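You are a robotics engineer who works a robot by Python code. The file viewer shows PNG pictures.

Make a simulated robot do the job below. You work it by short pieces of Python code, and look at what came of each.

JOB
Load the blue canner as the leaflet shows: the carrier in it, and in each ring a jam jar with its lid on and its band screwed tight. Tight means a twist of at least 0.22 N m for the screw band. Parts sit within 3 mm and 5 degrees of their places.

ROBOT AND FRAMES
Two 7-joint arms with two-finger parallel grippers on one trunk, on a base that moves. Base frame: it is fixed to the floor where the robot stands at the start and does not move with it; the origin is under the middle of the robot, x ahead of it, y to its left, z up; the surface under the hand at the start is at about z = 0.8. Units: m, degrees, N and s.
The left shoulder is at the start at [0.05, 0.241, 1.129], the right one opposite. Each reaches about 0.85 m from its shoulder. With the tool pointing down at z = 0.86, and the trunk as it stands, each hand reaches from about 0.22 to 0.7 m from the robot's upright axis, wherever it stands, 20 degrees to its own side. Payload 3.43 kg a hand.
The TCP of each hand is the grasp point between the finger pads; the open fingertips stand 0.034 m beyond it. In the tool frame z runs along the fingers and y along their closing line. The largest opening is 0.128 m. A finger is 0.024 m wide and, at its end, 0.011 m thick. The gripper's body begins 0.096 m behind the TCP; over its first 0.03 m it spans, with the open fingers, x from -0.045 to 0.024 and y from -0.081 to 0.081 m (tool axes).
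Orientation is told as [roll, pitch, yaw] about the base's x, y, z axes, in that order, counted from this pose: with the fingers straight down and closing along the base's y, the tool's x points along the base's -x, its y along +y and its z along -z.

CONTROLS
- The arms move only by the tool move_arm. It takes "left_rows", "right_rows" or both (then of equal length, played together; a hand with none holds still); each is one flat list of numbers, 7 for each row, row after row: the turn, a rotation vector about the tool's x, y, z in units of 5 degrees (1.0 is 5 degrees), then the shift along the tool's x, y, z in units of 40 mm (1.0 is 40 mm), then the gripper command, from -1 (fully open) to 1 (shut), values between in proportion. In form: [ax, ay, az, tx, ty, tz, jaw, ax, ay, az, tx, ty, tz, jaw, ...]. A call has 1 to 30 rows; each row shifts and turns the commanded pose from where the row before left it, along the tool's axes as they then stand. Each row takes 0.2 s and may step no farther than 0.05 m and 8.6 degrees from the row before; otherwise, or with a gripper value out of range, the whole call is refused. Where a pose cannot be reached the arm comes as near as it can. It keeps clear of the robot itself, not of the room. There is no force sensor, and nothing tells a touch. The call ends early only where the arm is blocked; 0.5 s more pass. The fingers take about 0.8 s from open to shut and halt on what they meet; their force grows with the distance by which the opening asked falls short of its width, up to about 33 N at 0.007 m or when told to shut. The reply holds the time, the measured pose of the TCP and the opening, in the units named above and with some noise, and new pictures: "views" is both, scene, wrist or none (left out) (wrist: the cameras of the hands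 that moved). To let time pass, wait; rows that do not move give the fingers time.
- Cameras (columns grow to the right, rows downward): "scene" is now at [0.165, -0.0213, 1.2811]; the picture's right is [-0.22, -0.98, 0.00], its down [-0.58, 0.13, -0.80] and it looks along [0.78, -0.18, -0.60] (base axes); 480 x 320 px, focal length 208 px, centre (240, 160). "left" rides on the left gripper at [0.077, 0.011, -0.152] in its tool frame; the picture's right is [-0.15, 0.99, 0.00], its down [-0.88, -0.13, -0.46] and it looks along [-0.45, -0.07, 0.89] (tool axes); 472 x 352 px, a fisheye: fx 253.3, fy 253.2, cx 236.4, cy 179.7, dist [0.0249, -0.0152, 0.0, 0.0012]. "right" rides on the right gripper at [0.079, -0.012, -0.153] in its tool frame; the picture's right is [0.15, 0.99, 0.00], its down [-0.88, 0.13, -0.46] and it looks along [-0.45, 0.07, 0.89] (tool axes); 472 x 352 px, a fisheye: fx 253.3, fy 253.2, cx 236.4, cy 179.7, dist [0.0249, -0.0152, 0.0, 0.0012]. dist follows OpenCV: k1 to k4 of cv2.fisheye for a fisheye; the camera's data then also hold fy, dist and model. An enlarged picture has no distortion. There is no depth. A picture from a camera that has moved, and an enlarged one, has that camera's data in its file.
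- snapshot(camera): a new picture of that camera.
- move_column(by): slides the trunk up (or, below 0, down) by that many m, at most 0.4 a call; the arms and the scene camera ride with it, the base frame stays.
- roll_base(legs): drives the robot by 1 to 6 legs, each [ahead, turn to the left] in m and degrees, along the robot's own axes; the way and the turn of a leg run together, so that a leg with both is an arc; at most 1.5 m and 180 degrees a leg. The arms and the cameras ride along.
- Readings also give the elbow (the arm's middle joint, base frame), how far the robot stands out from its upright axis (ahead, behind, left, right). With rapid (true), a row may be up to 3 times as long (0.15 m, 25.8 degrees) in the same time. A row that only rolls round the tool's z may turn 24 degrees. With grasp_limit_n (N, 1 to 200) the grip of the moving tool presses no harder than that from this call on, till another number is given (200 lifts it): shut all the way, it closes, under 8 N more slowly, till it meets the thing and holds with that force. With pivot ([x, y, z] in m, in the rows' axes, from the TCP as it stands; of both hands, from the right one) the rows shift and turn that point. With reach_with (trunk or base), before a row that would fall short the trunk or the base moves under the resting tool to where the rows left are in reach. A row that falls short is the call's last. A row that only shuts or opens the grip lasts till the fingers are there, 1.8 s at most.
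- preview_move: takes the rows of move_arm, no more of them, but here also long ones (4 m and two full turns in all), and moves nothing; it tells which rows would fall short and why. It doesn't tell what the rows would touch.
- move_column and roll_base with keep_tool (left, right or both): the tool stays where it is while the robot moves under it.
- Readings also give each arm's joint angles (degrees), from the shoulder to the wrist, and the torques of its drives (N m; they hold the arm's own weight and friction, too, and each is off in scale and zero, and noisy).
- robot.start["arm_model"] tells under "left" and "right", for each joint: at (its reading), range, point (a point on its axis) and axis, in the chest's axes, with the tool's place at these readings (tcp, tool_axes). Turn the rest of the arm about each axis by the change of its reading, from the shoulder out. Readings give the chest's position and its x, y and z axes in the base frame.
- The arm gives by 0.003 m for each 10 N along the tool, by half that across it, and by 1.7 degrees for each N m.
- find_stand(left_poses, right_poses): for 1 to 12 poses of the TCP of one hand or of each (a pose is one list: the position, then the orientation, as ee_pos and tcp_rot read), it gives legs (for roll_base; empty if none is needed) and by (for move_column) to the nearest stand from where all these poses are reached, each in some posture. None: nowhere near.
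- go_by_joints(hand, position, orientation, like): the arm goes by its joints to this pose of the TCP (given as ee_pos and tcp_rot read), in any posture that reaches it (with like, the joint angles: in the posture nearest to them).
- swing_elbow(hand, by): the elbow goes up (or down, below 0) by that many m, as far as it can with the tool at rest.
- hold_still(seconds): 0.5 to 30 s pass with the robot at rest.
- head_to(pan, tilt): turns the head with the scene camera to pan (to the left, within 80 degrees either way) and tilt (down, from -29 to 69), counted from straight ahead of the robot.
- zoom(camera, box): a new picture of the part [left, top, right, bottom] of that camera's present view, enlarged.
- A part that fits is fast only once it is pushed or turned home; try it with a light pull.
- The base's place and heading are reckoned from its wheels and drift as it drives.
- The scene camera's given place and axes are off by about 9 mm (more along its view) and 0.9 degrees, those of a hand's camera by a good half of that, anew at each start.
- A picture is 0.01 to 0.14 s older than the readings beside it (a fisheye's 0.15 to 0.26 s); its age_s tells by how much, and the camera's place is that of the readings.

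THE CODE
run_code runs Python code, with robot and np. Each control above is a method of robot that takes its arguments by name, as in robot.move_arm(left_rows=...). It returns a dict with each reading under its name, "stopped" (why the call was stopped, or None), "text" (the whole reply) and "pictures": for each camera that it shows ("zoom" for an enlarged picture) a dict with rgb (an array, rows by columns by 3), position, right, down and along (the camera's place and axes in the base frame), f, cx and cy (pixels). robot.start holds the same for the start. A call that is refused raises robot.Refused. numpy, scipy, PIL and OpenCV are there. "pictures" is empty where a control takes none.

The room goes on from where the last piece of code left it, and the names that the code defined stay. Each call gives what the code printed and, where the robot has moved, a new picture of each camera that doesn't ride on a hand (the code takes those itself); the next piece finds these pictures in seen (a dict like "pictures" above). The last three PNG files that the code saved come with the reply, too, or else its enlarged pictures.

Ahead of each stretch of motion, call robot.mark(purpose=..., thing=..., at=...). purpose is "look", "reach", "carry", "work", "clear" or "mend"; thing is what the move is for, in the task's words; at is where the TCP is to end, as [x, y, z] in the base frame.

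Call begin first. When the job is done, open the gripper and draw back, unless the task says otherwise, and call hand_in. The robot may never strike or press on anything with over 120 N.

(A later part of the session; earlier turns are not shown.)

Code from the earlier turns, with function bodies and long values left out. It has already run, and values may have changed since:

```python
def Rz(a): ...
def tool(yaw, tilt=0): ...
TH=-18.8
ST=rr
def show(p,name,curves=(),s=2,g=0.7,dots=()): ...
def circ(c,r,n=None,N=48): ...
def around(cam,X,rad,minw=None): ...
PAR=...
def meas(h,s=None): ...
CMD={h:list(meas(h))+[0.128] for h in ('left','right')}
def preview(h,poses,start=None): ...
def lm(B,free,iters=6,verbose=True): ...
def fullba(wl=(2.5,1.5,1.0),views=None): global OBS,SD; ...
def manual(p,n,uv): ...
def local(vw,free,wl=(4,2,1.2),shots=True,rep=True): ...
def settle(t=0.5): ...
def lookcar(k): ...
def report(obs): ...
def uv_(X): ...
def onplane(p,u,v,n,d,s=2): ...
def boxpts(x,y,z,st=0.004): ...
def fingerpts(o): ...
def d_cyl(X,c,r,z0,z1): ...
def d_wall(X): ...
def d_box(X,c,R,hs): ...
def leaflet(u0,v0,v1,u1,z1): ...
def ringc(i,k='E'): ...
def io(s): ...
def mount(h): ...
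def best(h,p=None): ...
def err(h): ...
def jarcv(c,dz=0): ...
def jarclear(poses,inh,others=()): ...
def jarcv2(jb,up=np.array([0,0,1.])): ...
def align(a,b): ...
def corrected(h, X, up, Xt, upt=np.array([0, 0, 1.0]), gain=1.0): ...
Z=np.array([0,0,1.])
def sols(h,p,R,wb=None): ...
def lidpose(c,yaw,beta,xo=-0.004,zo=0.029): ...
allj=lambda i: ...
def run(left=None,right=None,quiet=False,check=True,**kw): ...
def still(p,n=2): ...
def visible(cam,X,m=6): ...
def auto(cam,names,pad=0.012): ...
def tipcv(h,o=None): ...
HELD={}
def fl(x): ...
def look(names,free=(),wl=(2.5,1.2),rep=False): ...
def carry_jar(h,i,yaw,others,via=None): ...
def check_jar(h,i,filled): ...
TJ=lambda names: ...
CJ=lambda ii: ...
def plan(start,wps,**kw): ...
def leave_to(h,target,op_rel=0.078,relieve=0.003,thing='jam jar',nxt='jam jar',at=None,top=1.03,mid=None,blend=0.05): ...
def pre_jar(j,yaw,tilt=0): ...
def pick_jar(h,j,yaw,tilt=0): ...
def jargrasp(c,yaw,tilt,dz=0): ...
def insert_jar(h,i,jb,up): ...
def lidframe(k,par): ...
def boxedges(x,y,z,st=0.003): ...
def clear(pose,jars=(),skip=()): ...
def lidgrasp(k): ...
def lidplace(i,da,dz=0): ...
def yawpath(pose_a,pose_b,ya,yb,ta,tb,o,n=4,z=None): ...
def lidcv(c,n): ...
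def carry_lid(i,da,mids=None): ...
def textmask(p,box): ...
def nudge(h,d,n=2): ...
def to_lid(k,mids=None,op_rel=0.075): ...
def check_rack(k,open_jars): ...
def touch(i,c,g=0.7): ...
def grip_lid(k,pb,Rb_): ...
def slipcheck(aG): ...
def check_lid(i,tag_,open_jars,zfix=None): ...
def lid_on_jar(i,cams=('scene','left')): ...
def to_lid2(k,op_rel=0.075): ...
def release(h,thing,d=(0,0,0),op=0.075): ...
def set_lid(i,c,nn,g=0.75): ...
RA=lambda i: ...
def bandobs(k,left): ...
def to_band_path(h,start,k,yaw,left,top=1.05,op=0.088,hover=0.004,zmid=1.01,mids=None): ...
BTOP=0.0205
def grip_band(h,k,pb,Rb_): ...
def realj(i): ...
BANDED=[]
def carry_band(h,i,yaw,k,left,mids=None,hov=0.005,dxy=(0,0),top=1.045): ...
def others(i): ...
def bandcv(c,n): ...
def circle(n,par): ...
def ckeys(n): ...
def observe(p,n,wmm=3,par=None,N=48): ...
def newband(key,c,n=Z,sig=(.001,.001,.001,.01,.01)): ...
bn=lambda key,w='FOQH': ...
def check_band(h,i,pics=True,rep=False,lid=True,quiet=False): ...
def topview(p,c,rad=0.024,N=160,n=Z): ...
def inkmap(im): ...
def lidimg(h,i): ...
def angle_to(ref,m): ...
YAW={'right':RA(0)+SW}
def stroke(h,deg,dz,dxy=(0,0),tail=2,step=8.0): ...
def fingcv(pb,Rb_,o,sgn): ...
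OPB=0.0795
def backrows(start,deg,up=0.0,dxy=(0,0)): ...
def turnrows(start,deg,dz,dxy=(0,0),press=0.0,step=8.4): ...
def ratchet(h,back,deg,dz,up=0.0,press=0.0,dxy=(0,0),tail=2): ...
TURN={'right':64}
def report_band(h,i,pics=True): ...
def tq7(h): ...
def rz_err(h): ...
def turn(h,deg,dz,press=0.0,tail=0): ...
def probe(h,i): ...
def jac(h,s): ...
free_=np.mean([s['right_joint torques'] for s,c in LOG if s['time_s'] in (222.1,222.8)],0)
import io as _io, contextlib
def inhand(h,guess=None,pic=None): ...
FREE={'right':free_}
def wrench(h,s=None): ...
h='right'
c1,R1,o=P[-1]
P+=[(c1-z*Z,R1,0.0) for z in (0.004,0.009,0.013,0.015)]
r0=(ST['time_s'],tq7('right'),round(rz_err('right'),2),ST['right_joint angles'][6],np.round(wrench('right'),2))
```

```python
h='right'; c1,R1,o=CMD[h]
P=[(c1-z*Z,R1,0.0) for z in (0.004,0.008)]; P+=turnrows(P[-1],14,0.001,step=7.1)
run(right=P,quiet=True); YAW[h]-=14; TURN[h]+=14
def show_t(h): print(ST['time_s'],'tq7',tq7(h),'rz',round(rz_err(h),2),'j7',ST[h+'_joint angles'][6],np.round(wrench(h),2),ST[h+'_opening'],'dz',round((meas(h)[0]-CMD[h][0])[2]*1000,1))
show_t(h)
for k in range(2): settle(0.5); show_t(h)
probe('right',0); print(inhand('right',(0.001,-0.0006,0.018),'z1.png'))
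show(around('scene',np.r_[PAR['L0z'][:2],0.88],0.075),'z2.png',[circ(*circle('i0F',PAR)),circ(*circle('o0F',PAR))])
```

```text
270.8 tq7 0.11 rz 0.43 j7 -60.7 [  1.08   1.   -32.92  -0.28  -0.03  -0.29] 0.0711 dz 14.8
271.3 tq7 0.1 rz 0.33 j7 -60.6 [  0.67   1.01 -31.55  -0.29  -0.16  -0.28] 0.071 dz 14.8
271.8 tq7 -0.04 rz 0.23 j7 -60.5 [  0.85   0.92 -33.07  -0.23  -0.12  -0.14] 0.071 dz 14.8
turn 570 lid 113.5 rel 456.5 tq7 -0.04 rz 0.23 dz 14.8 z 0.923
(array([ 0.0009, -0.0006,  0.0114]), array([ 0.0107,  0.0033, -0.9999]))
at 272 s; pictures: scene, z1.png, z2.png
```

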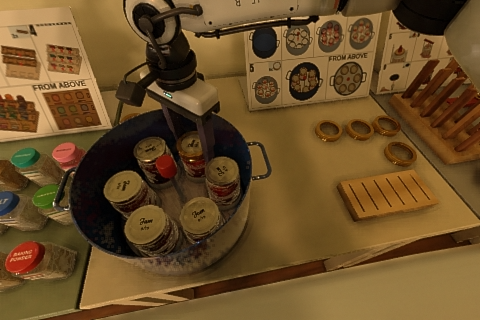

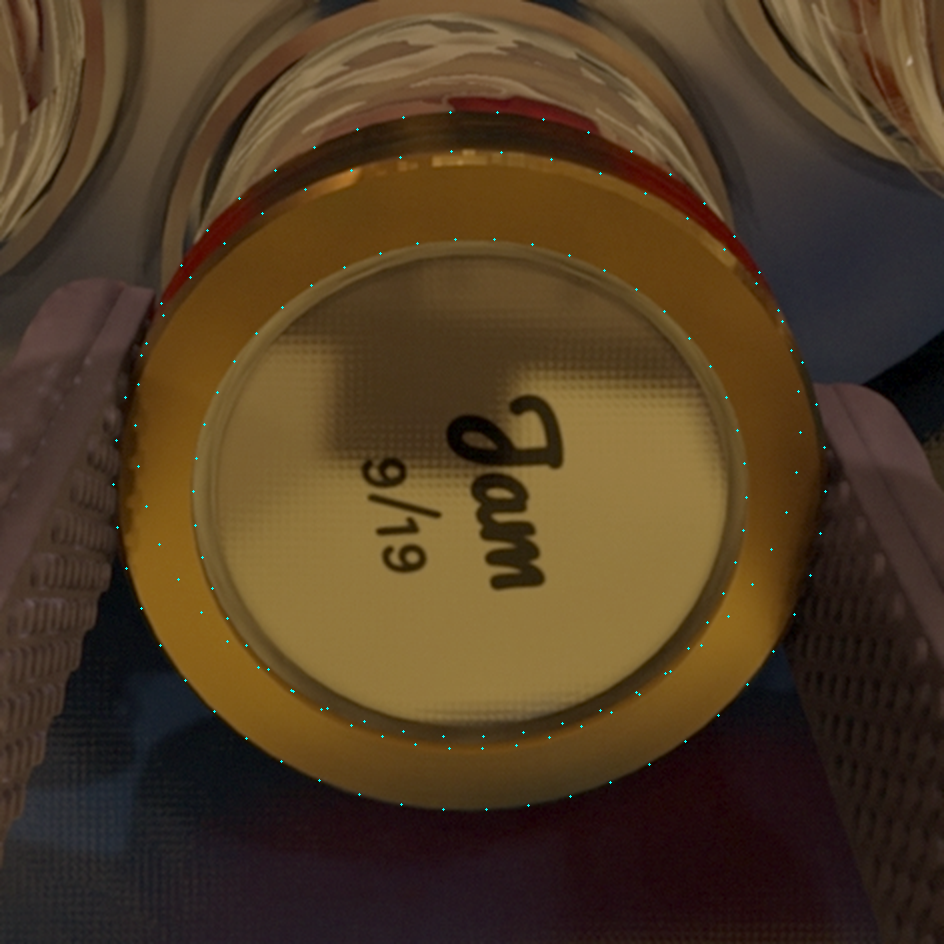

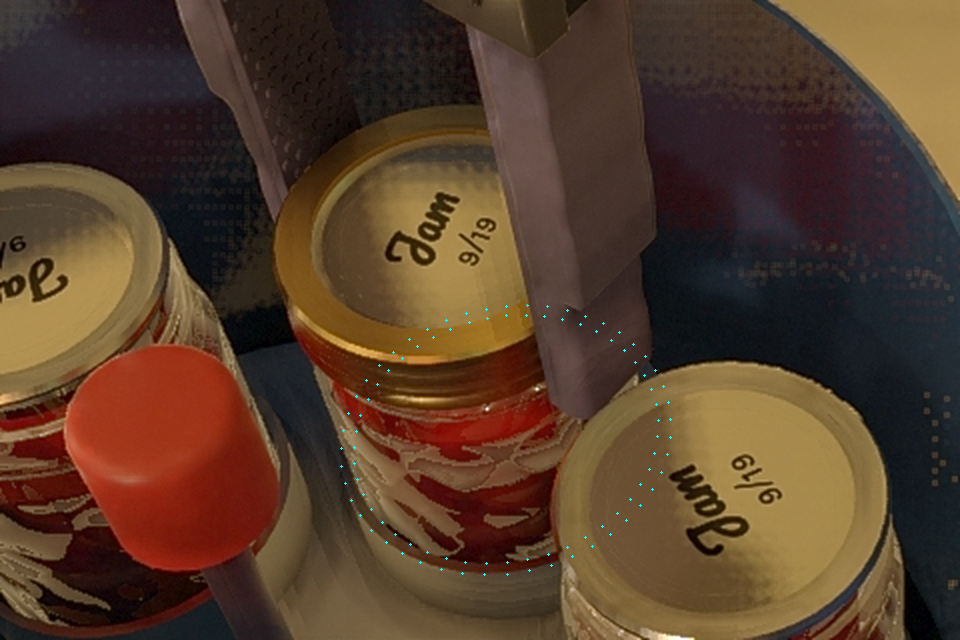

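```python
print(PAR['tip'])
h='right'; c0,R,o=CMD[h]; xy=c0[:2]+[0.0,0.0]; R2=Rz(24)@R; OPT=0.058
P=[(np.r_[xy,0.916],R,0.0),(np.r_[xy,0.9232],R,0.0),(np.r_[xy,0.9232],R,OPB)]
P+=[(np.r_[xy,z],Rz(a)@R,OPB) for z,a in ((0.932,8),(0.944,16),(0.951,24))]+[(np.r_[xy,0.951],R2,OPB),(np.r_[xy,0.951],R2,OPT)]
P+=[(np.r_[xy,z],R2,OPT) for z in (0.947,0.943)]
print([clear(x,jars=realj(0)) for x in P[::3]])
run(right=still(P,1)); YAW[h]+=24; show_t(h)
c=np.r_[PAR['L0z'][:2],0.913]; show(around('right',c,0.055),'z1.png',[]); show(around('scene',c+0.005*Z,0.06),'z2.png',[]); show(around('left',c,0.06),'z3.png',[])
```

```text
[0.0115 0.0341 0.0006]
[{'wall': 31, 'j0': 36, 'j1': 37}, {'wall': 17, 'j0': 14, 'j1': 5}, {'wall': 19, 'j0': 7, 'j1': 14}, {'wall': 23, 'j0': 15, 'j1': 19}]
right t 275.1 rows 11 pos [ 0.7068 -0.0471  0.9467] err mm [-1.4  0.1  3.7] rot err [-0.12 -0.29 -0.07] open 0.0581 q [106.7, 6.0, -100.7, 83.4, -72.5, 83.4, -84.2] tq [11.83, 0.27, 5.32, -1.98, 0.1, -0.08, -0.16] chest [0.2772, 0.0706, 1.1267]
275.1 tq7 -0.16 rz -0.07 j7 -84.2 [ 0.44  1.97 -8.52 -0.31  0.01 -0.02] 0.0581 dz 3.7
at 275 s; pictures: scene, z1.png, z2.png, z3.png
```

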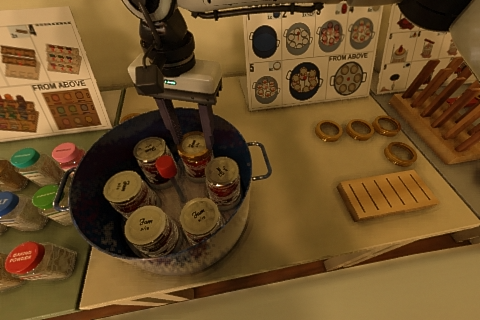

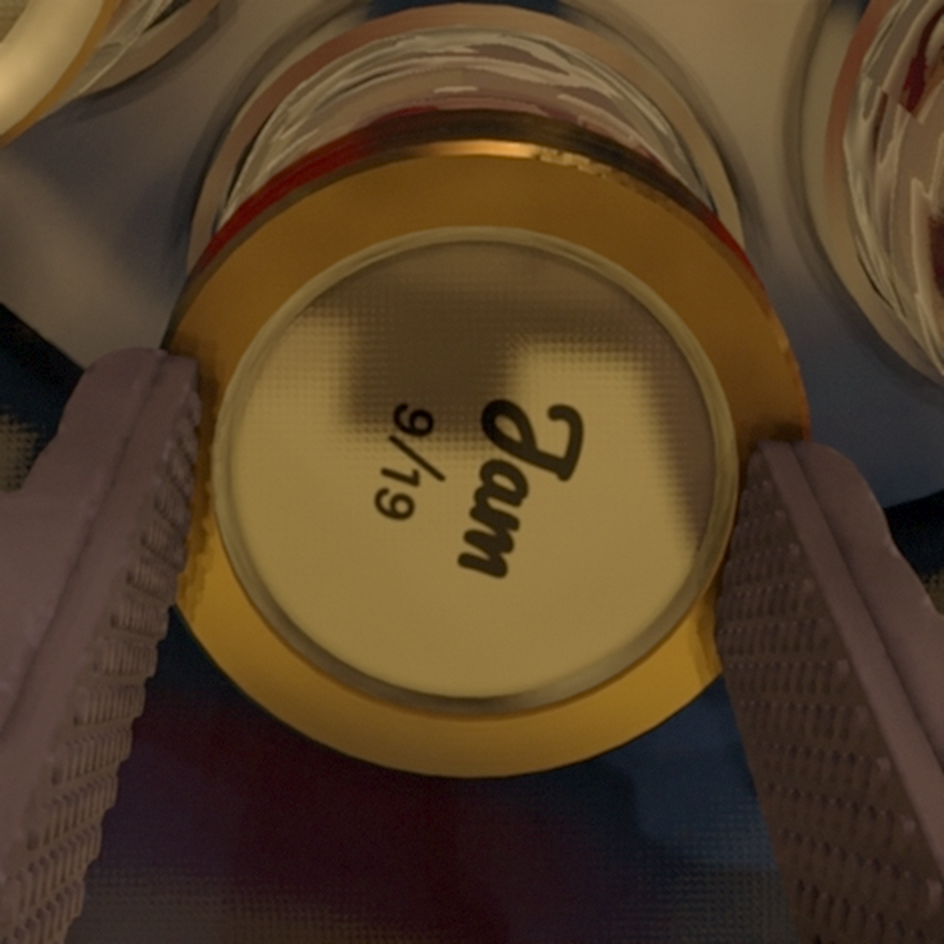

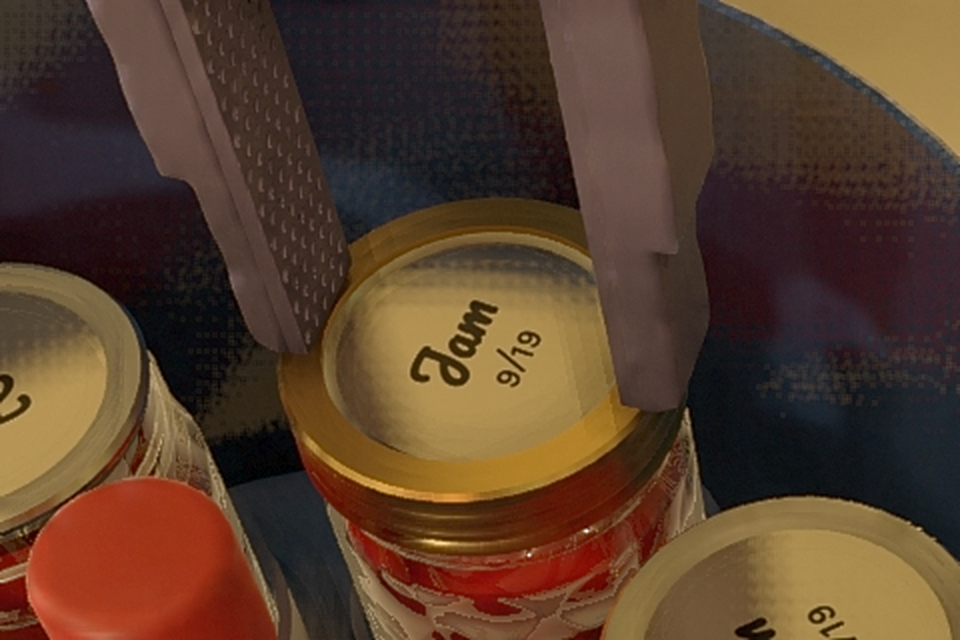

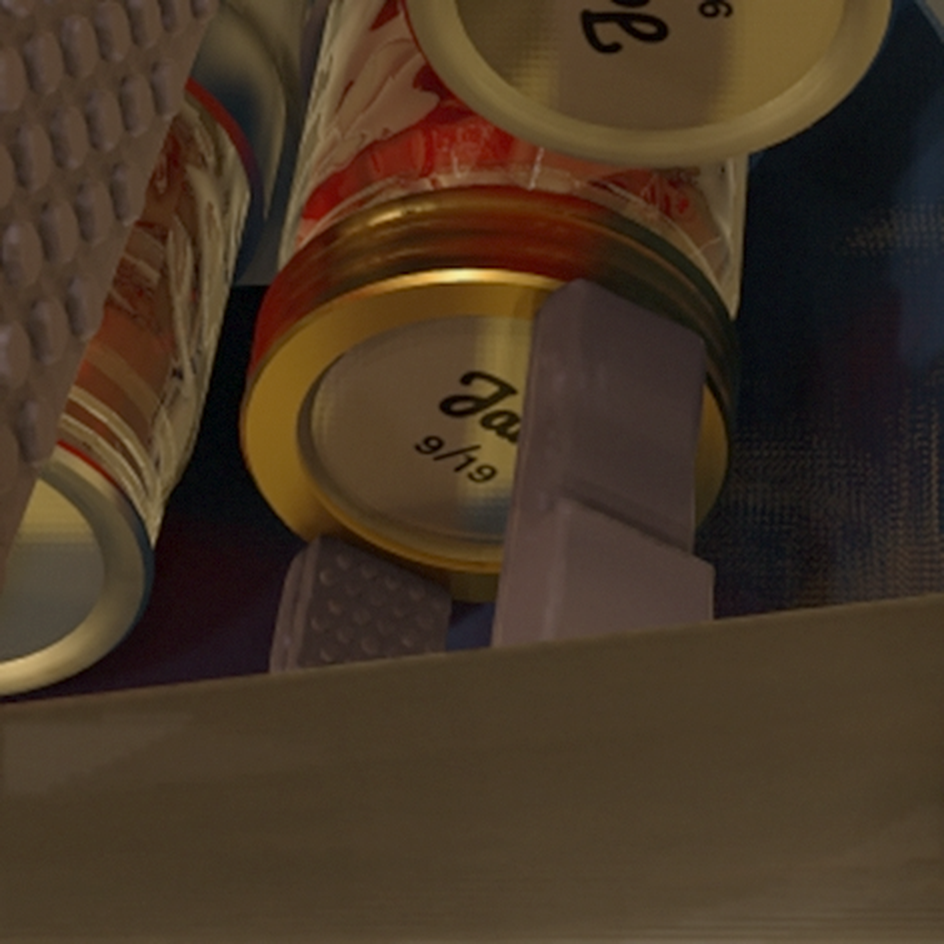

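```python
c0,R,o=CMD[h]; P=[(np.r_[c0[:2],z],R,o) for z in (0.938,0.932,0.927,0.9255)]; P+=turnrows(P[-1],16,0.0)
run(right=P,quiet=True); YAW[h]-=16; TURN[h]+=16; show_t(h)
for k in range(2): settle(0.5); show_t(h)
probe(h,0)
c=np.r_[PAR['L0z'][:2],0.913]; show(around('right',c,0.055),'z1.png',[]); show(around('scene',c-0.015*Z,0.075),'z2.png',[circ(*circle('i0F',PAR)),circ(*circle('o0F',PAR))])
```

```text
276.9 tq7 0.17 rz 0.43 j7 -69.3 [  2.26   4.24 -49.72  -0.39  -0.2   -0.35] 0.0581 dz 22.2
277.4 tq7 0.11 rz 0.13 j7 -69.2 [  1.86   4.62 -49.6   -0.43  -0.33  -0.29] 0.0581 dz 22.2
277.9 tq7 0.06 rz 0.13 j7 -69.1 [  1.59   4.19 -49.33  -0.36  -0.32  -0.24] 0.0581 dz 22.2
turn 586 lid 129.75 rel 456.25 tq7 0.06 rz 0.13 dz 22.2 z 0.9477
at 278 s; pictures: scene, z1.png, z2.png
```

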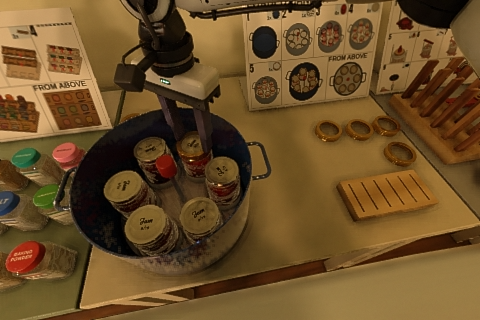

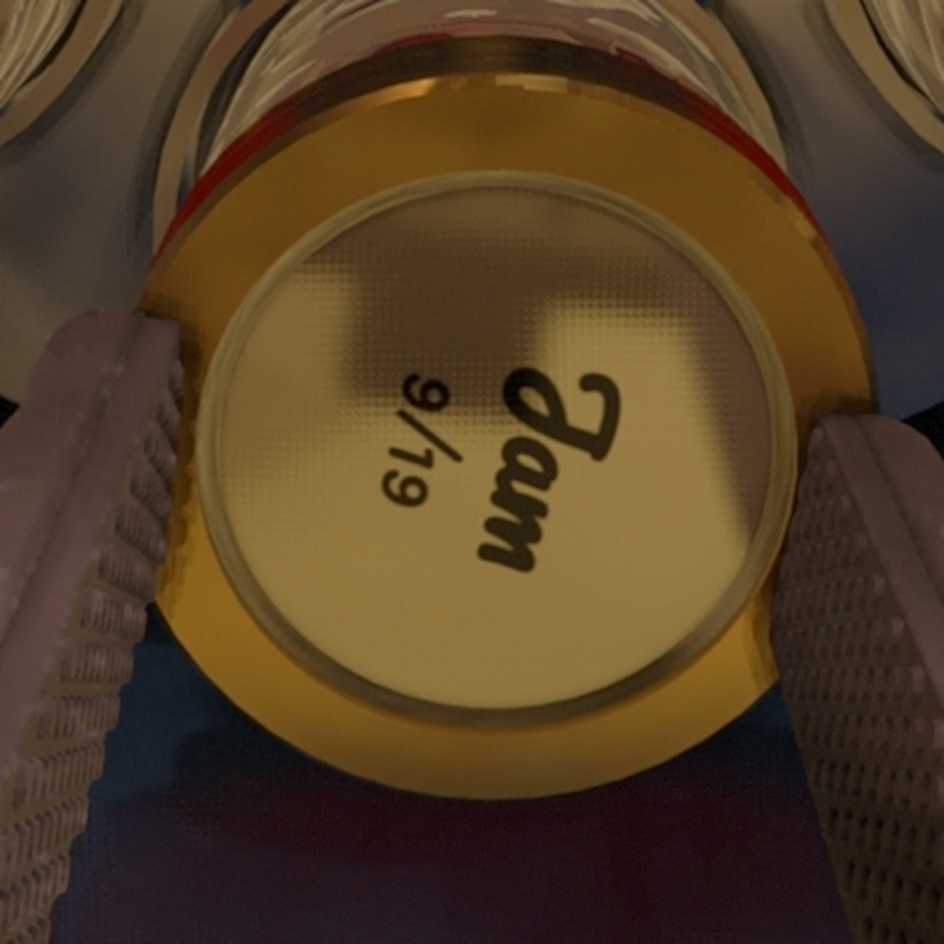

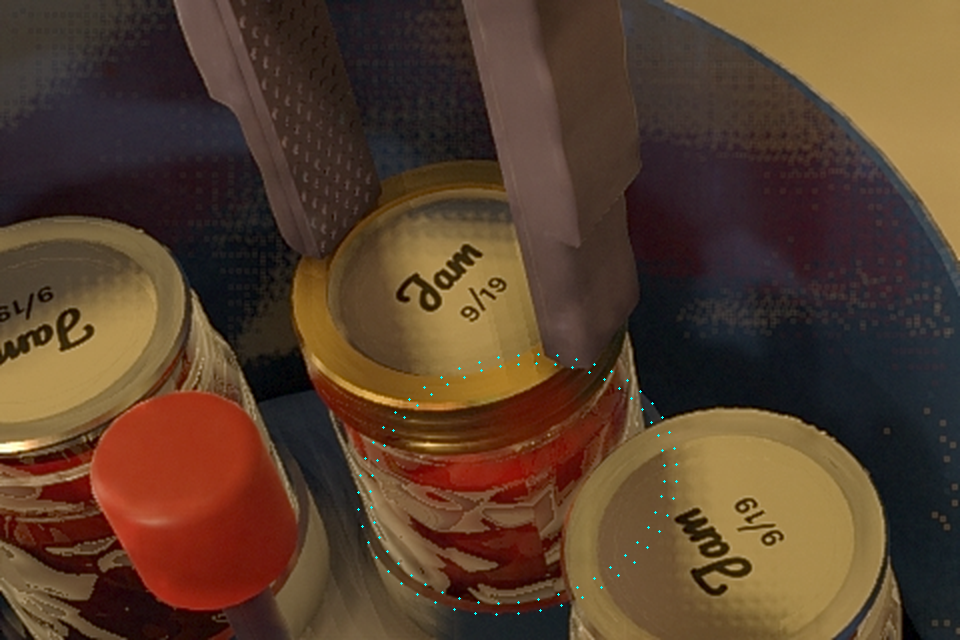

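```python
def others(i): return ' '.join(('T%dz'%k if k not in BANDED else 'OB%d QB%d'%(k,k)) for k in range(6) if k!=i)
_auto0=auto
def quiet_local(*a,**k):
    with contextlib.redirect_stdout(_io.StringIO()): return local(*a,**k)
def fit_band(i,cams=('scene','right','left'),z=0.913,xy=None,zs=0.0006,pic=True,rep=False):
    key='B%d'%i; base=[]
    for c_ in cams: base+=auto(c_,'can '+others(i))
    quiet_local(base,[],wl=(3.5,2,1.2),rep=False)
    c0=np.r_[PAR['L%dz'%i][:2] if xy is None else xy,z]; k=newband(key,c0,sig=(.002,.002,zs,.006,.006))
    vw=[(around(c_,c0-0.005*Z,0.055),bn(key,'FOQ')) for c_ in cams if visible(c_,c0)]
    quiet_local([(p,bn(key,'OQ')) for p,n in vw],[k],wl=(2.5,1.5),shots=False,rep=False)
    ob=quiet_local(vw+base,[k],wl=(1.2,0.8),rep=False)
    if rep: report(ob)
    cb,nb=lidframe(k,PAR); PAR['L%dz'%i][:2]=cb[:2]
    print('band',i,cb,np.round(nb,3),'vs ring',np.round((cb[:2]-ringc(i,'F')[:2])*1000,1))
    if pic:
        cv=[circ(*circle(x+key,PAR)) for x in 'FOQ']+[circ(*circle('i%dF'%i,PAR)),circ(*circle('o%dF'%i,PAR))]
        for j,(p,n) in enumerate(vw[:3]): show(around(p['cam'],cb-0.03*Z,0.075),'z%d.png'%(j+1),cv)
    return cb,nb
cb,nb=fit_band(0,rep=True)
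```

```text
s2 FB0 27 -0.03/0.05 | s2 OB0 26 0.02/0.33 | s2 QB0 31 -0.19/0.19 | r2 FB0 35 0.09/0.09 | r2 OB0 40 -0.10/0.15 | r2 QB0 21 -0.19/0.20 | l2 FB0 29 0.03/0.13 | l2 OB0 20 0.12/0.17 | l2 QB0 30 -0.08/0.12 | s2 can 54 0.02/0.49 | s2 T1z 37 0.09/0.17 | s2 T2z 37 0.16/0.18 | s2 T3z 40 -0.24/0.26 | s2 T4z 38 -0.31/0.31 | s2 T5z 34 -0.13/0.16 | r2 can 38 0.14/0.66 | r2 T1z 43 0.01/0.20 | r2 T5z 38 -0.41/0.42 | l2 can 38 -0.04/0.25 | l2 T1z 36 0.11/0.19 | l2 T2z 26 -0.34/0.40 | l2 T3z 34 -0.14/0.14 | l2 T4z 16 0.09/0.23 | 
band 0 [ 0.708  -0.0445  0.9129] [-0.002  0.002  1.   ] vs ring [0.5 1.9]
at 278 s; pictures: z1.png, z2.png, z3.png
```

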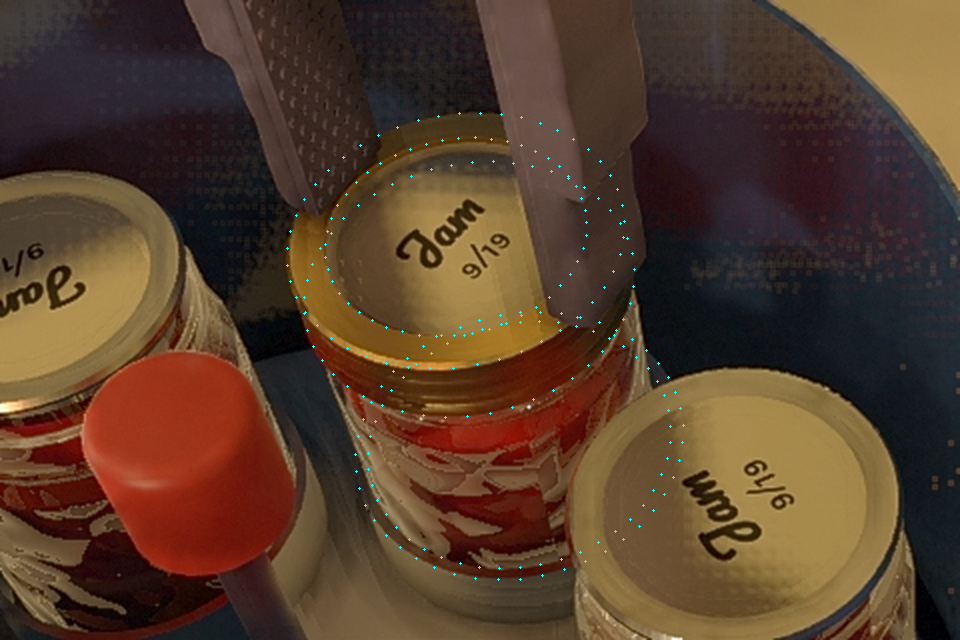

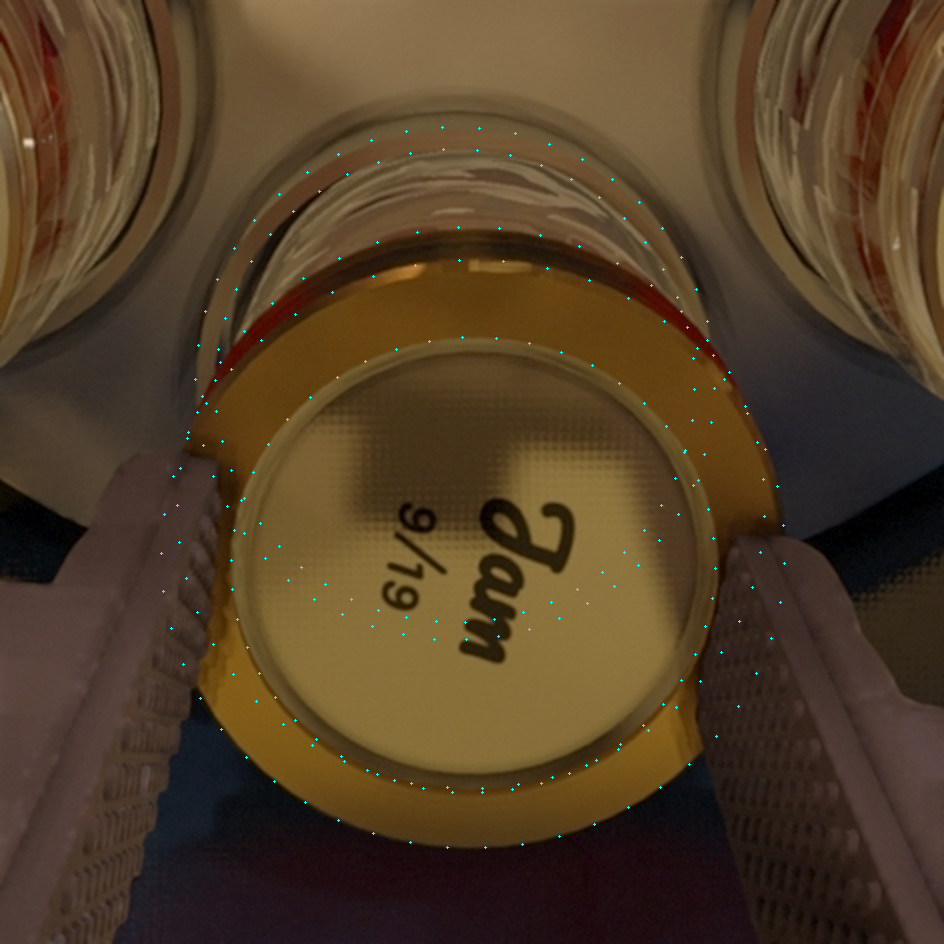

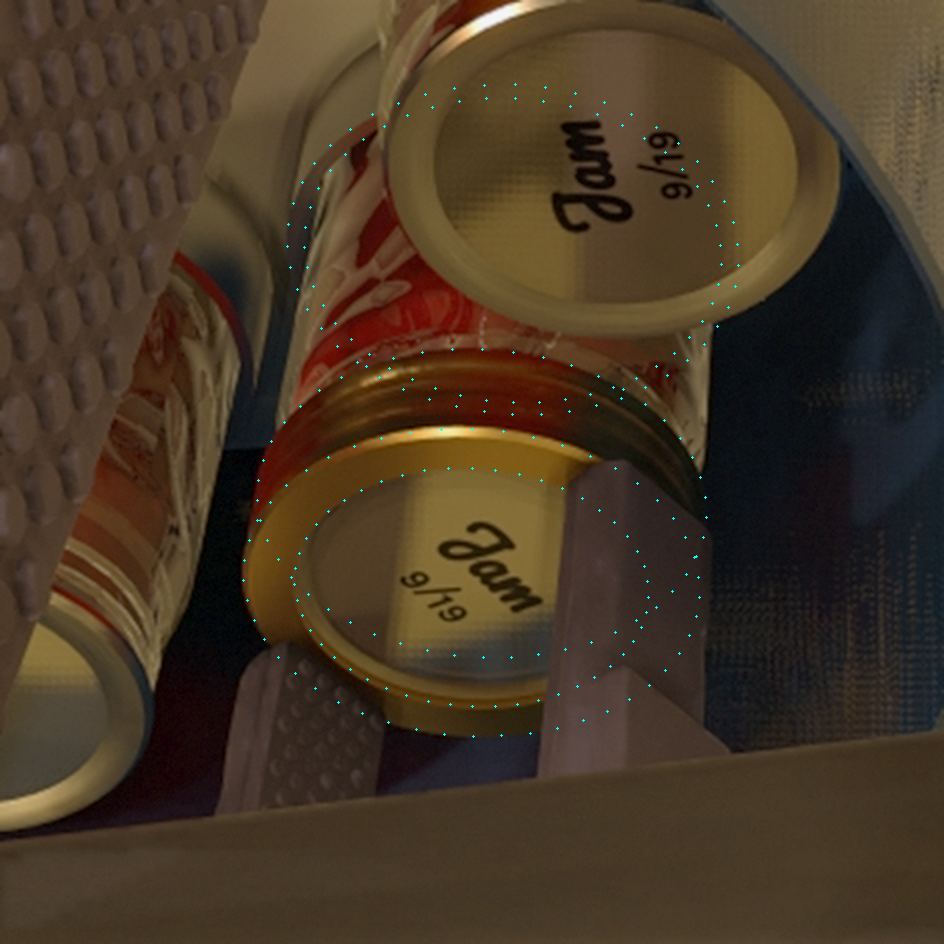

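```python
BANDED=[0]; BL=[1,3,4,5]
h='right'; c0,R,o=CMD[h]; print('table yaw now',YAW[h]-TH, ST['stands out'])
print([min(list(clear((np.r_[ringc(3,'F')[:2],0.9467],tool(a),0.058),jars=realj(3)).values())+[99]) for a in range(0,360,20)])
for i,y0 in [(3,5),(1,-115),(4,-115),(5,-55),(4,58),(1,58)]:
    xy=ringc(i,'F')[:2]; P=[(np.r_[c0[:2],1.05],R,o),(np.r_[xy,1.05],tool(TH+y0),o),(np.r_[xy,0.937],tool(TH+y0),o),(np.r_[xy,0.937],tool(TH+y0-68),o)]
    ys=list(np.arange(y0-68,-261,-30))+[-260]; P+=[(np.r_[xy,0.945],tool(TH+y),o) for y in ys]+[(np.r_[xy,0.925],tool(TH-260),o)]
    print(i,y0,preview(h,P)[:400], sols(h,np.r_[xy,0.94],tool(TH-100),1))
```

```text
table yaw now -37.332924663133284 [0.504, 0.28, 0.564, 0.311]
[10, 6, 7, 6, 9, 14, 15, 13, 15, 10, 6, 7, 6, 9, 14, 15, 13, 15]
3 5 right hand would fall short: row 13 (row 13: the arm would meet the robot's body; short by 0.02 m and 1.0 degrees; another posture of the arm reaches the last pose; with reach_with the robot looks for a place from which the rows are in reach) (14, array([102,  -9, -90,  97, -78,  87,  25]))
1 -115 every row is in reach (11, array([ 98, -11, -91,  63, -82,  91,  -6]))
4 -115 every row is in reach (29, array([ 116,    7, -102,  115,  -69,   72,   22]))
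5 -55 every row is in reach (36, array([ 116,   15, -108,  108,  -68,   74,    5]))
4 58 every row is in reach (29, array([ 116,    7, -102,  115,  -69,   72,   22]))
1 58 every row is in reach (11, array([ 98, -11, -91,  63, -82,  91,  -6]))
at 278 s; pictures: scene
```

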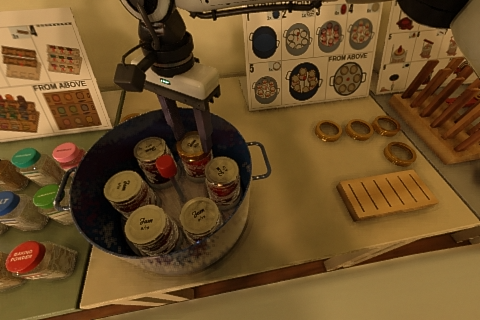

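```python
def go_band(h,k,yaw,**kw):
    p,g=to_band_path(h,CMD[h],k,yaw,BL,**kw)
    robot.mark(purpose='reach',thing='screw band',at=fl(g))
    run(**{h:still(p)})
def check_table_band(h,k):
    bs=' '.join('b%d'%j for j in BL if j!=k); c=np.r_[PAR['b%d'%k][:2],0.817]
    quiet_local(auto('scene','can '+others(-1)+' '+bs)+auto(h,bs),[],wl=(2.5,1.2),rep=False)
    kk=newband('t',c,sig=(.001,.001,.00005,.001,.001)); vw=[(around(c_,c,0.055),'Ft Ot Qt') for c_ in (h,'scene') if visible(c_,c)]
    quiet_local([(p,'Ot Qt') for p,n in vw],[kk],wl=(2.5,),shots=False,rep=False)
    ob=quiet_local(vw+auto('scene','can '+others(-1)+' '+bs)+auto(h,bs),[kk],wl=(1.5,0.8),rep=False)
    print('band moved mm',(PAR[kk][:2]-c[:2])*1000); PAR['b%d'%k][:2]=PAR[kk][:2]; c=np.r_[PAR[kk][:2],0.817]
    pb,Rb_=best(h); print('band in hand',Rb_.T@(c-pb),'err',err(h)[0]*1000)
    cv=[circ(*circle(x+'t',PAR)) for x in 'FOQ']; show(vw[0][0],'z2.png',cv); show(around('scene',c+0.03*Z,0.08),'z3.png',cv+tipcv(h))
    return pb,Rb_
go_band('right',4,-70,top=1.03,zmid=1.0)
fit_band(0,cams=('scene','left'),pic=False); show(around('scene',np.r_[PAR['L0z'][:2],0.89],0.065),'z1.png',[circ(*circle(x+'B0',PAR)) for x in 'FOQ'])
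pb,Rb_=check_table_band('right',4)
```

```text
19 [23, 26, 32, 33, 31, 99, 99, 99, 99, 99, 99, 99, 99, 99, 99, 99, 39, 28, 28]
right t 282.1 rows 21 pos [ 0.6126 -0.5149  0.8425] err mm [-1.1 -1.1  1. ] rot err [0.1 0.  0.1] open 0.0882 q [98.3, 60.0, -112.0, 76.4, -82.1, 76.5, -95.7] tq [13.63, -1.43, 7.96, -0.95, 0.03, 0.02, -0.09] chest [0.2768, 0.0708, 1.1263]
band 0 [ 0.7081 -0.0443  0.9132] [0.    0.001 1.   ] vs ring [0.6 2. ]
band moved mm [ 0.2475 -0.1122]
band in hand [0.0001 0.0009 0.0259] err [-0.6804 -0.4232  1.4368]
at 282 s; pictures: scene, z1.png, z2.png, z3.png
```

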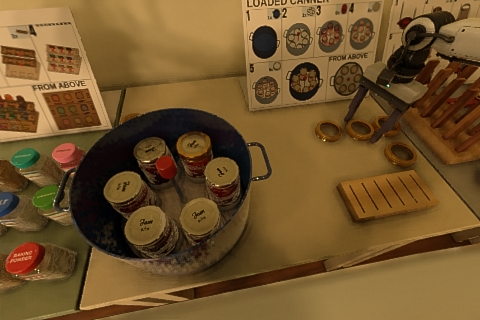

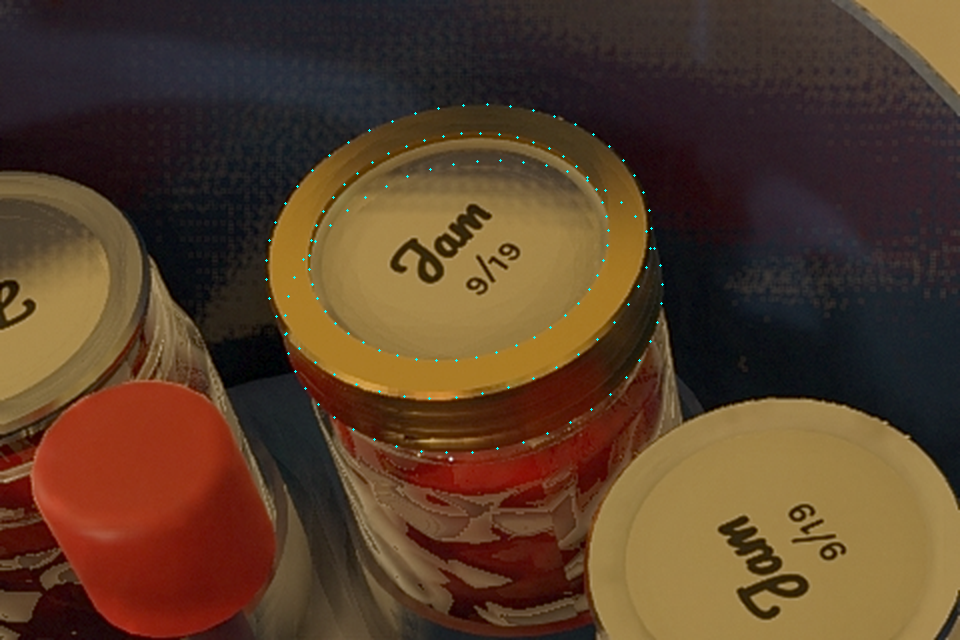

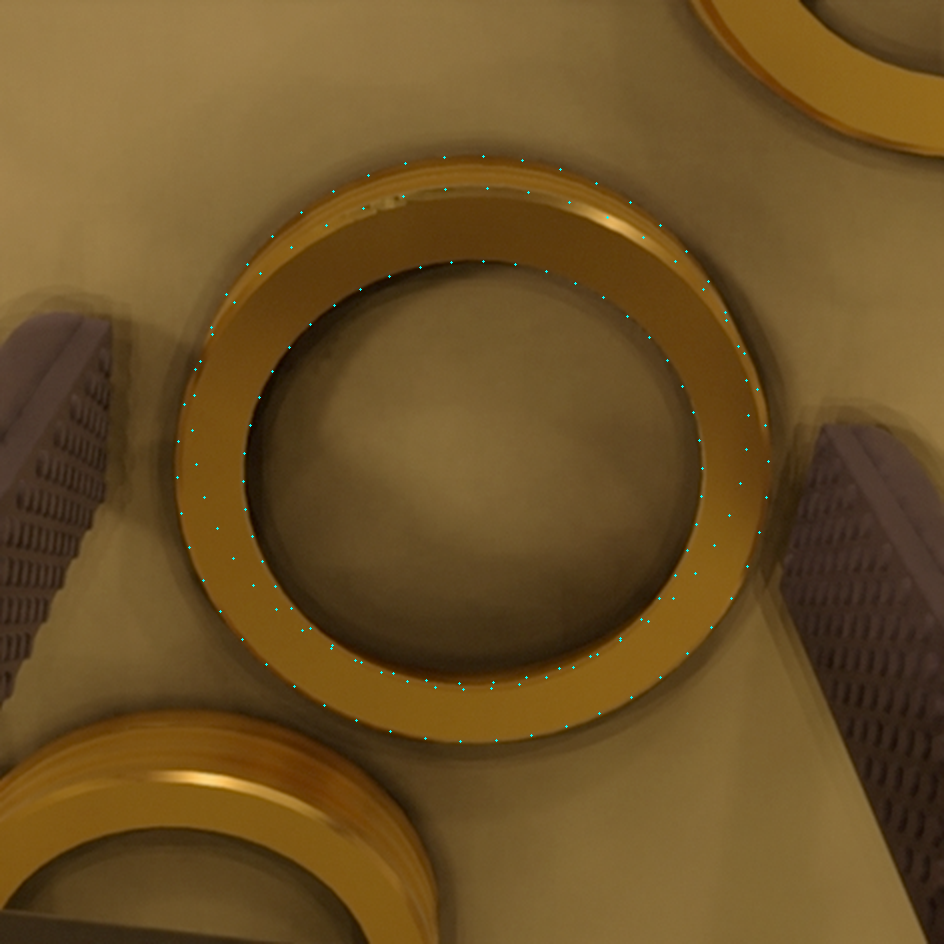

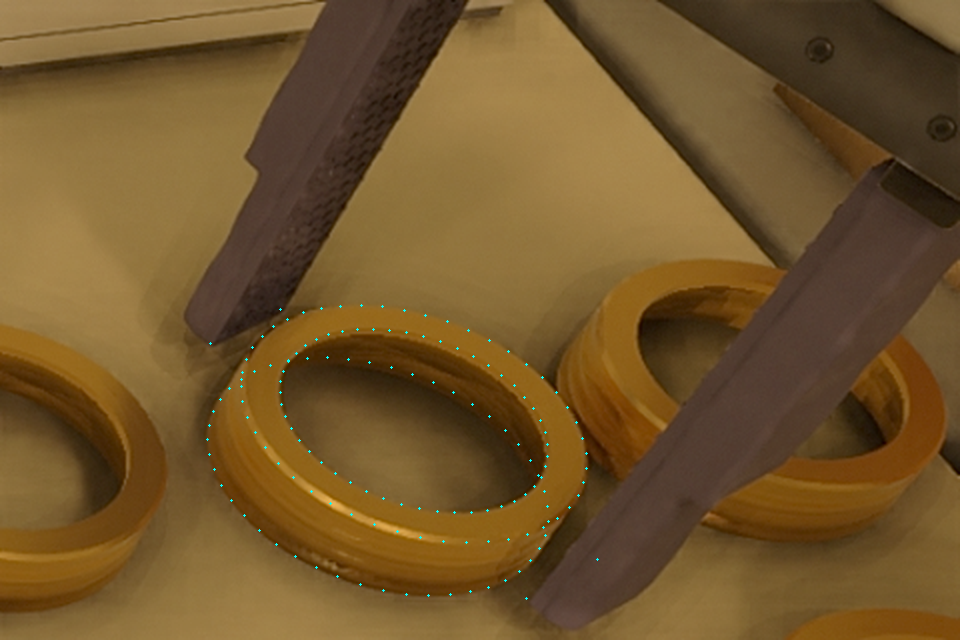

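```python
YC={'right':-0.0006,'left':0.0}
def grip_band(h,k,pb,Rb_):
    c=np.r_[PAR['b%d'%k][:2],0.817]; c0,R,o=CMD[h]; d=c-(pb+Rb_@np.array([0,YC[h],BTOP])); print('move mm',d*1000)
    run(**{h:[(c0+0.6*d,R,o),(c0+d,R,o),(c0+d,R,0.0)]},grasp_limit_n=200)
    settle(0.5); x,n=inhand(h,(0,YC[h],BTOP)); print('opening',ST[h+'_opening'],'in hand',x,n); assert 0.069<ST[h+'_opening']<0.0745
    HELD[h]=(x,np.array([0,0,-1.]))
SW=34
def base_views(i,cams=('scene','right','left')):
    base=[]
    for c_ in cams: base+=auto(c_,'can '+others(i))
    quiet_local(base,[],wl=(3.5,2,1.2),rep=False); return base
def check_band(h,i,pics=True,rep=False,lid=True,scene=True):
    key='B%d'%i; base=base_views(i); x,n=inhand(h)
    pb,Rb_=best(h); c0=pb+Rb_@x; k=newband(key,c0,Rb_@HELD[h][1],sig=(.0015,.0015,.0015,.006,.006))
    a=around(h,c0,0.055); b=around('scene',c0-0.01*Z,0.06); w='FOQH' if c0[2]>0.929 else 'FOQ'
    nm=bn(key,w)+(' P%dz'%i if lid else ''); vw=[(a,nm)]+([(b,nm)] if scene else [])
    oh='left' if h=='right' else 'right'; e=None
    if visible(oh,c0): e=around(oh,c0-0.01*Z,0.06); vw.append((e,nm))
    ob=quiet_local(vw+base,[k],wl=(2.0,1.5,1.0,0.7),rep=False)
    if rep: report(ob)
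    cb,nb=lidframe(k,PAR); pb,Rb_=best(h)
    print('band',cb,np.round(nb,3),'vs jar',np.round((cb[:2]-PAR['j%d'%i][:2])*1000,1),'vs lid',np.round((cb[:2]-PAR['L%dz'%i][:2])*1000,1),'vs ring',np.round((cb[:2]-ringc(i,'F')[:2])*1000,1),'| in hand',np.round(Rb_.T@(cb-pb)*1000,1),'err',np.round(err(h)[0]*1000,1))
    cv=[circ(*circle(x+key,PAR)) for x in 'FOQ']+[circ(*circle('P%dz'%i,PAR)),circ(*circle('T%dz'%i,PAR))]
    if pics:
        show(a,'z1.png',cv); show(b,'z2.png',cv)
        if e is not None: show(e,'z3.png',cv)
    return cb,nb
def realj(i): return [np.r_[PAR['L%dz'%k][:2],0.915 if k in BANDED else 0.912] for k in ((i+1)%6,(i-1)%6)]
lid_on_jar(5)
grip_band('right',4,pb,Rb_); BL.remove(4)
YAW['right']=RA(5)-360+SW
carry_band('right',5,YAW['right'],4,BL,hov=0.004)
cb,nb=check_band('right',5,rep=True)
```

```text
s2 U5z 22 -0.04/0.26 | s2 T5z 39 -0.12/0.17 | s2 P5z 40 -0.01/0.15 | 
L5z [617.4427 -66.8373 910.7584   2.1845 -17.9782] [ 0.3  0.1  0.4  7.9 10.2]
lid 5 off jar mm [ 0.2815  0.4966 -0.1916] [-0.0022  0.018   0.9998]
move mm [ 1.5186  0.2082 -5.4368]
right t 283.9 rows 3 pos [ 0.6129 -0.5124  0.8374] err mm [-2.4  1.2  1.3] rot err [ 0.  0. -0.] open 0.072 q [97.7, 59.6, -112.0, 76.3, -82.3, 75.9, -95.3] tq [12.79, -1.38, 7.51, -1.51, 0.08, 0.08, -0.18] chest [0.2768, 0.0708, 1.1263]
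opening 0.072 in hand [-0.0011 -0.0005  0.0221] [ 0.0109 -0.0082 -0.9999]
19 [34, 325, 317, 311, 294, 262, 222, 183, 144, 107, 76, 58, 41, 42, 42, 21, 12, 7, 7]
right t 288.7 rows 21 pos [ 0.6171 -0.0656  0.9506] err mm [-0.3  0.5 -4.5] rot err [-0.07 -0.12  0.03] open 0.072 q [114.2, 16.3, -103.8, 107.7, -69.4, 77.4, -38.8] tq [13.12, 1.79, 7.65, -3.16, 0.13, 0.16, -0.18] chest [0.2771, 0.0702, 1.126]
r2 FB5 35 0.05/0.11 | r2 OB5 43 -0.00/0.12 | r2 QB5 21 -0.01/0.05 | r2 HB5 19 -0.01/0.01 | r2 P5z 62 0.14/0.27 | s2 FB5 25 -0.03/0.11 | s2 OB5 26 0.14/0.15 | s2 QB5 21 -0.09/0.17 | s2 HB5 17 -0.06/0.11 | s2 P5z 50 -0.05/0.20 | s2 can 49 -0.05/0.43 | s2 OB0 26 -0.11/0.12 | s2 QB0 27 -0.16/0.16 | s2 T1z 36 0.00/0.16 | s2 T2z 39 0.17/0.33 | s2 T3z 36 -0.15/0.20 | s2 T4z 31 -0.34/0.34 | r2 can 37 -0.03/0.50 | r2 OB0 33 -0.11/0.12 | r2 QB0 24 0.02/0.06 | r2 T1z 38 0.18/0.25 | r2 T4z 38 -0.31/0.31 | l2 can 34 0.17/0.30 | l2 OB0 36 0.01/0.07 | l2 QB0 31 0.03/0.10 | l2 T1z 34 0.06/0.12 | l2 T2z 17 -0.17/0.38 | l2 T3z 36 -0.15/0.17 | l2 T4z 20 0.05/0.25 | 
band [ 0.618  -0.0657  0.9309] [-0.001  0.001  1.   ] vs jar [0.8 1.7] vs lid [0.6 1.2] vs ring [ 1.4 -0.2] | in hand [-0.3 -0.8 20.7] err [ 1.3  1.  -3.5]
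at 289 s; pictures: scene, z1.png, z2.png
```

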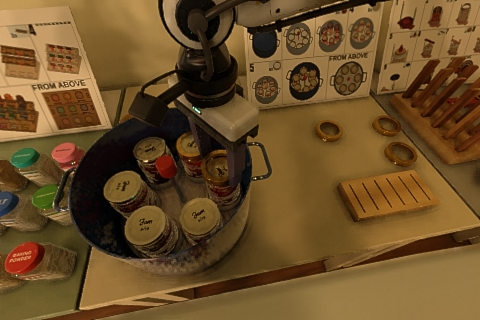

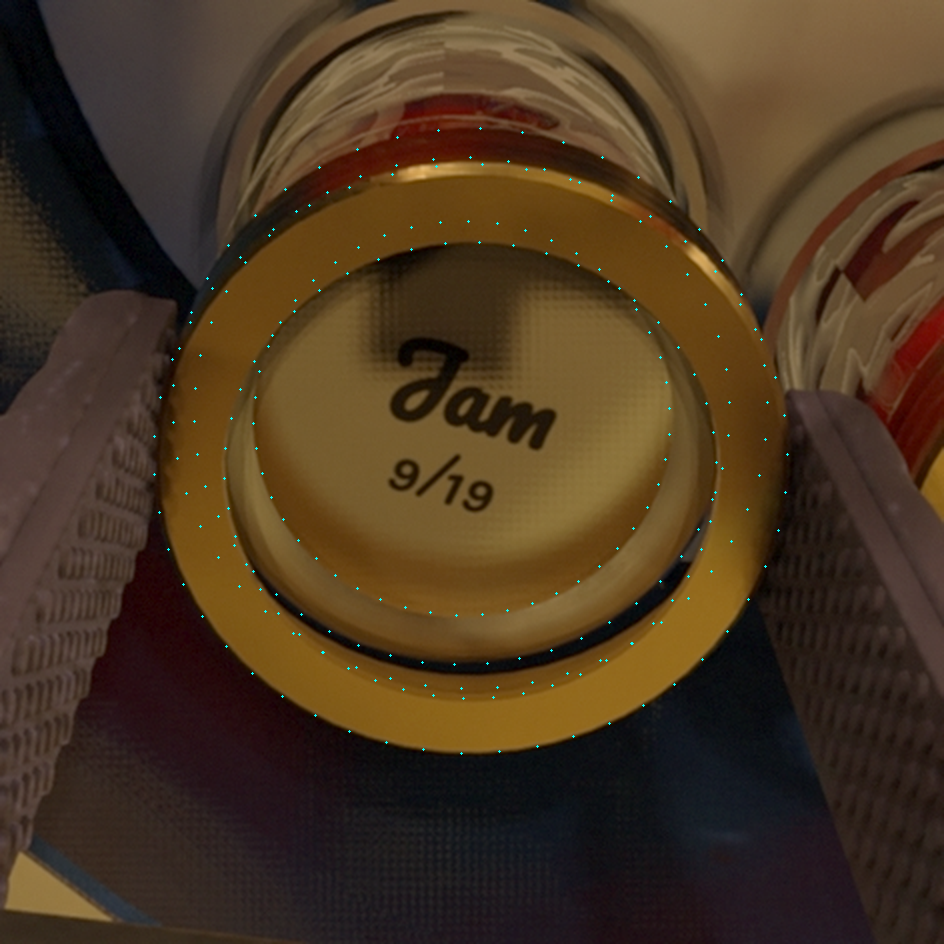

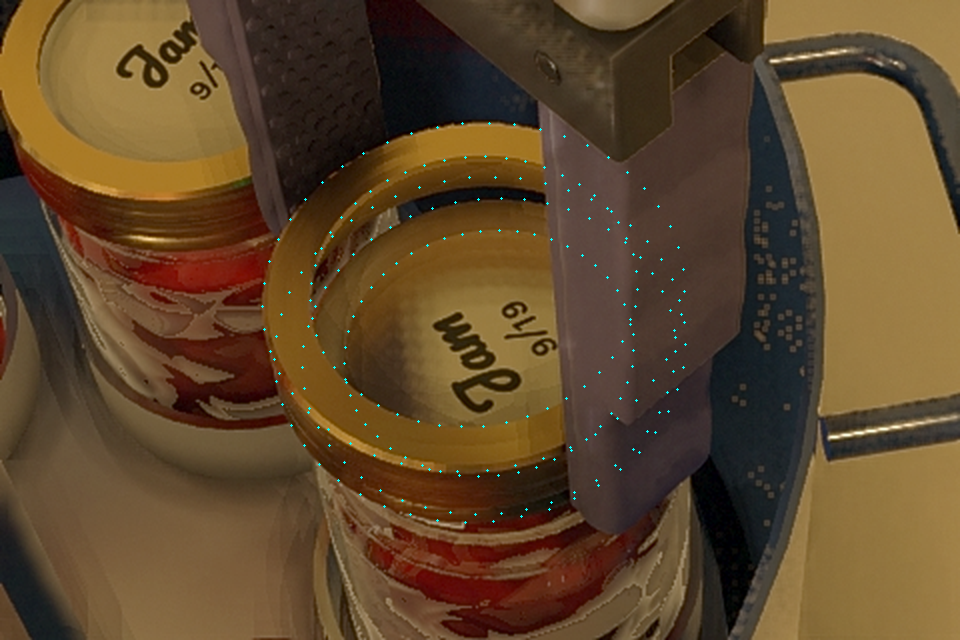

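```python
nudge('right',[-0.0006,-0.0012,-0.0008],2); cb,nb=check_band('right',5)
```

```text
right t 289.4 rows 3 pos [ 0.6184 -0.0667  0.9523] err mm [ 1.6  0.6 -2. ] rot err [-0.07 -0.12  0.03] open 0.072 q [114.4, 16.5, -103.7, 107.8, -69.4, 77.5, -38.8] tq [12.78, 1.21, 7.37, -3.25, 0.13, 0.09, -0.15] chest [0.2771, 0.0702, 1.126]
band [ 0.6176 -0.0668  0.932 ] [-0. -0.  1.] vs jar [0.4 0.6] vs lid [0.1 0.1] vs ring [ 0.9 -1.3] | in hand [-0.3 -0.7 20.6] err [ 1.4  1.1 -1.7]
at 289 s; pictures: scene, z1.png, z2.png
```

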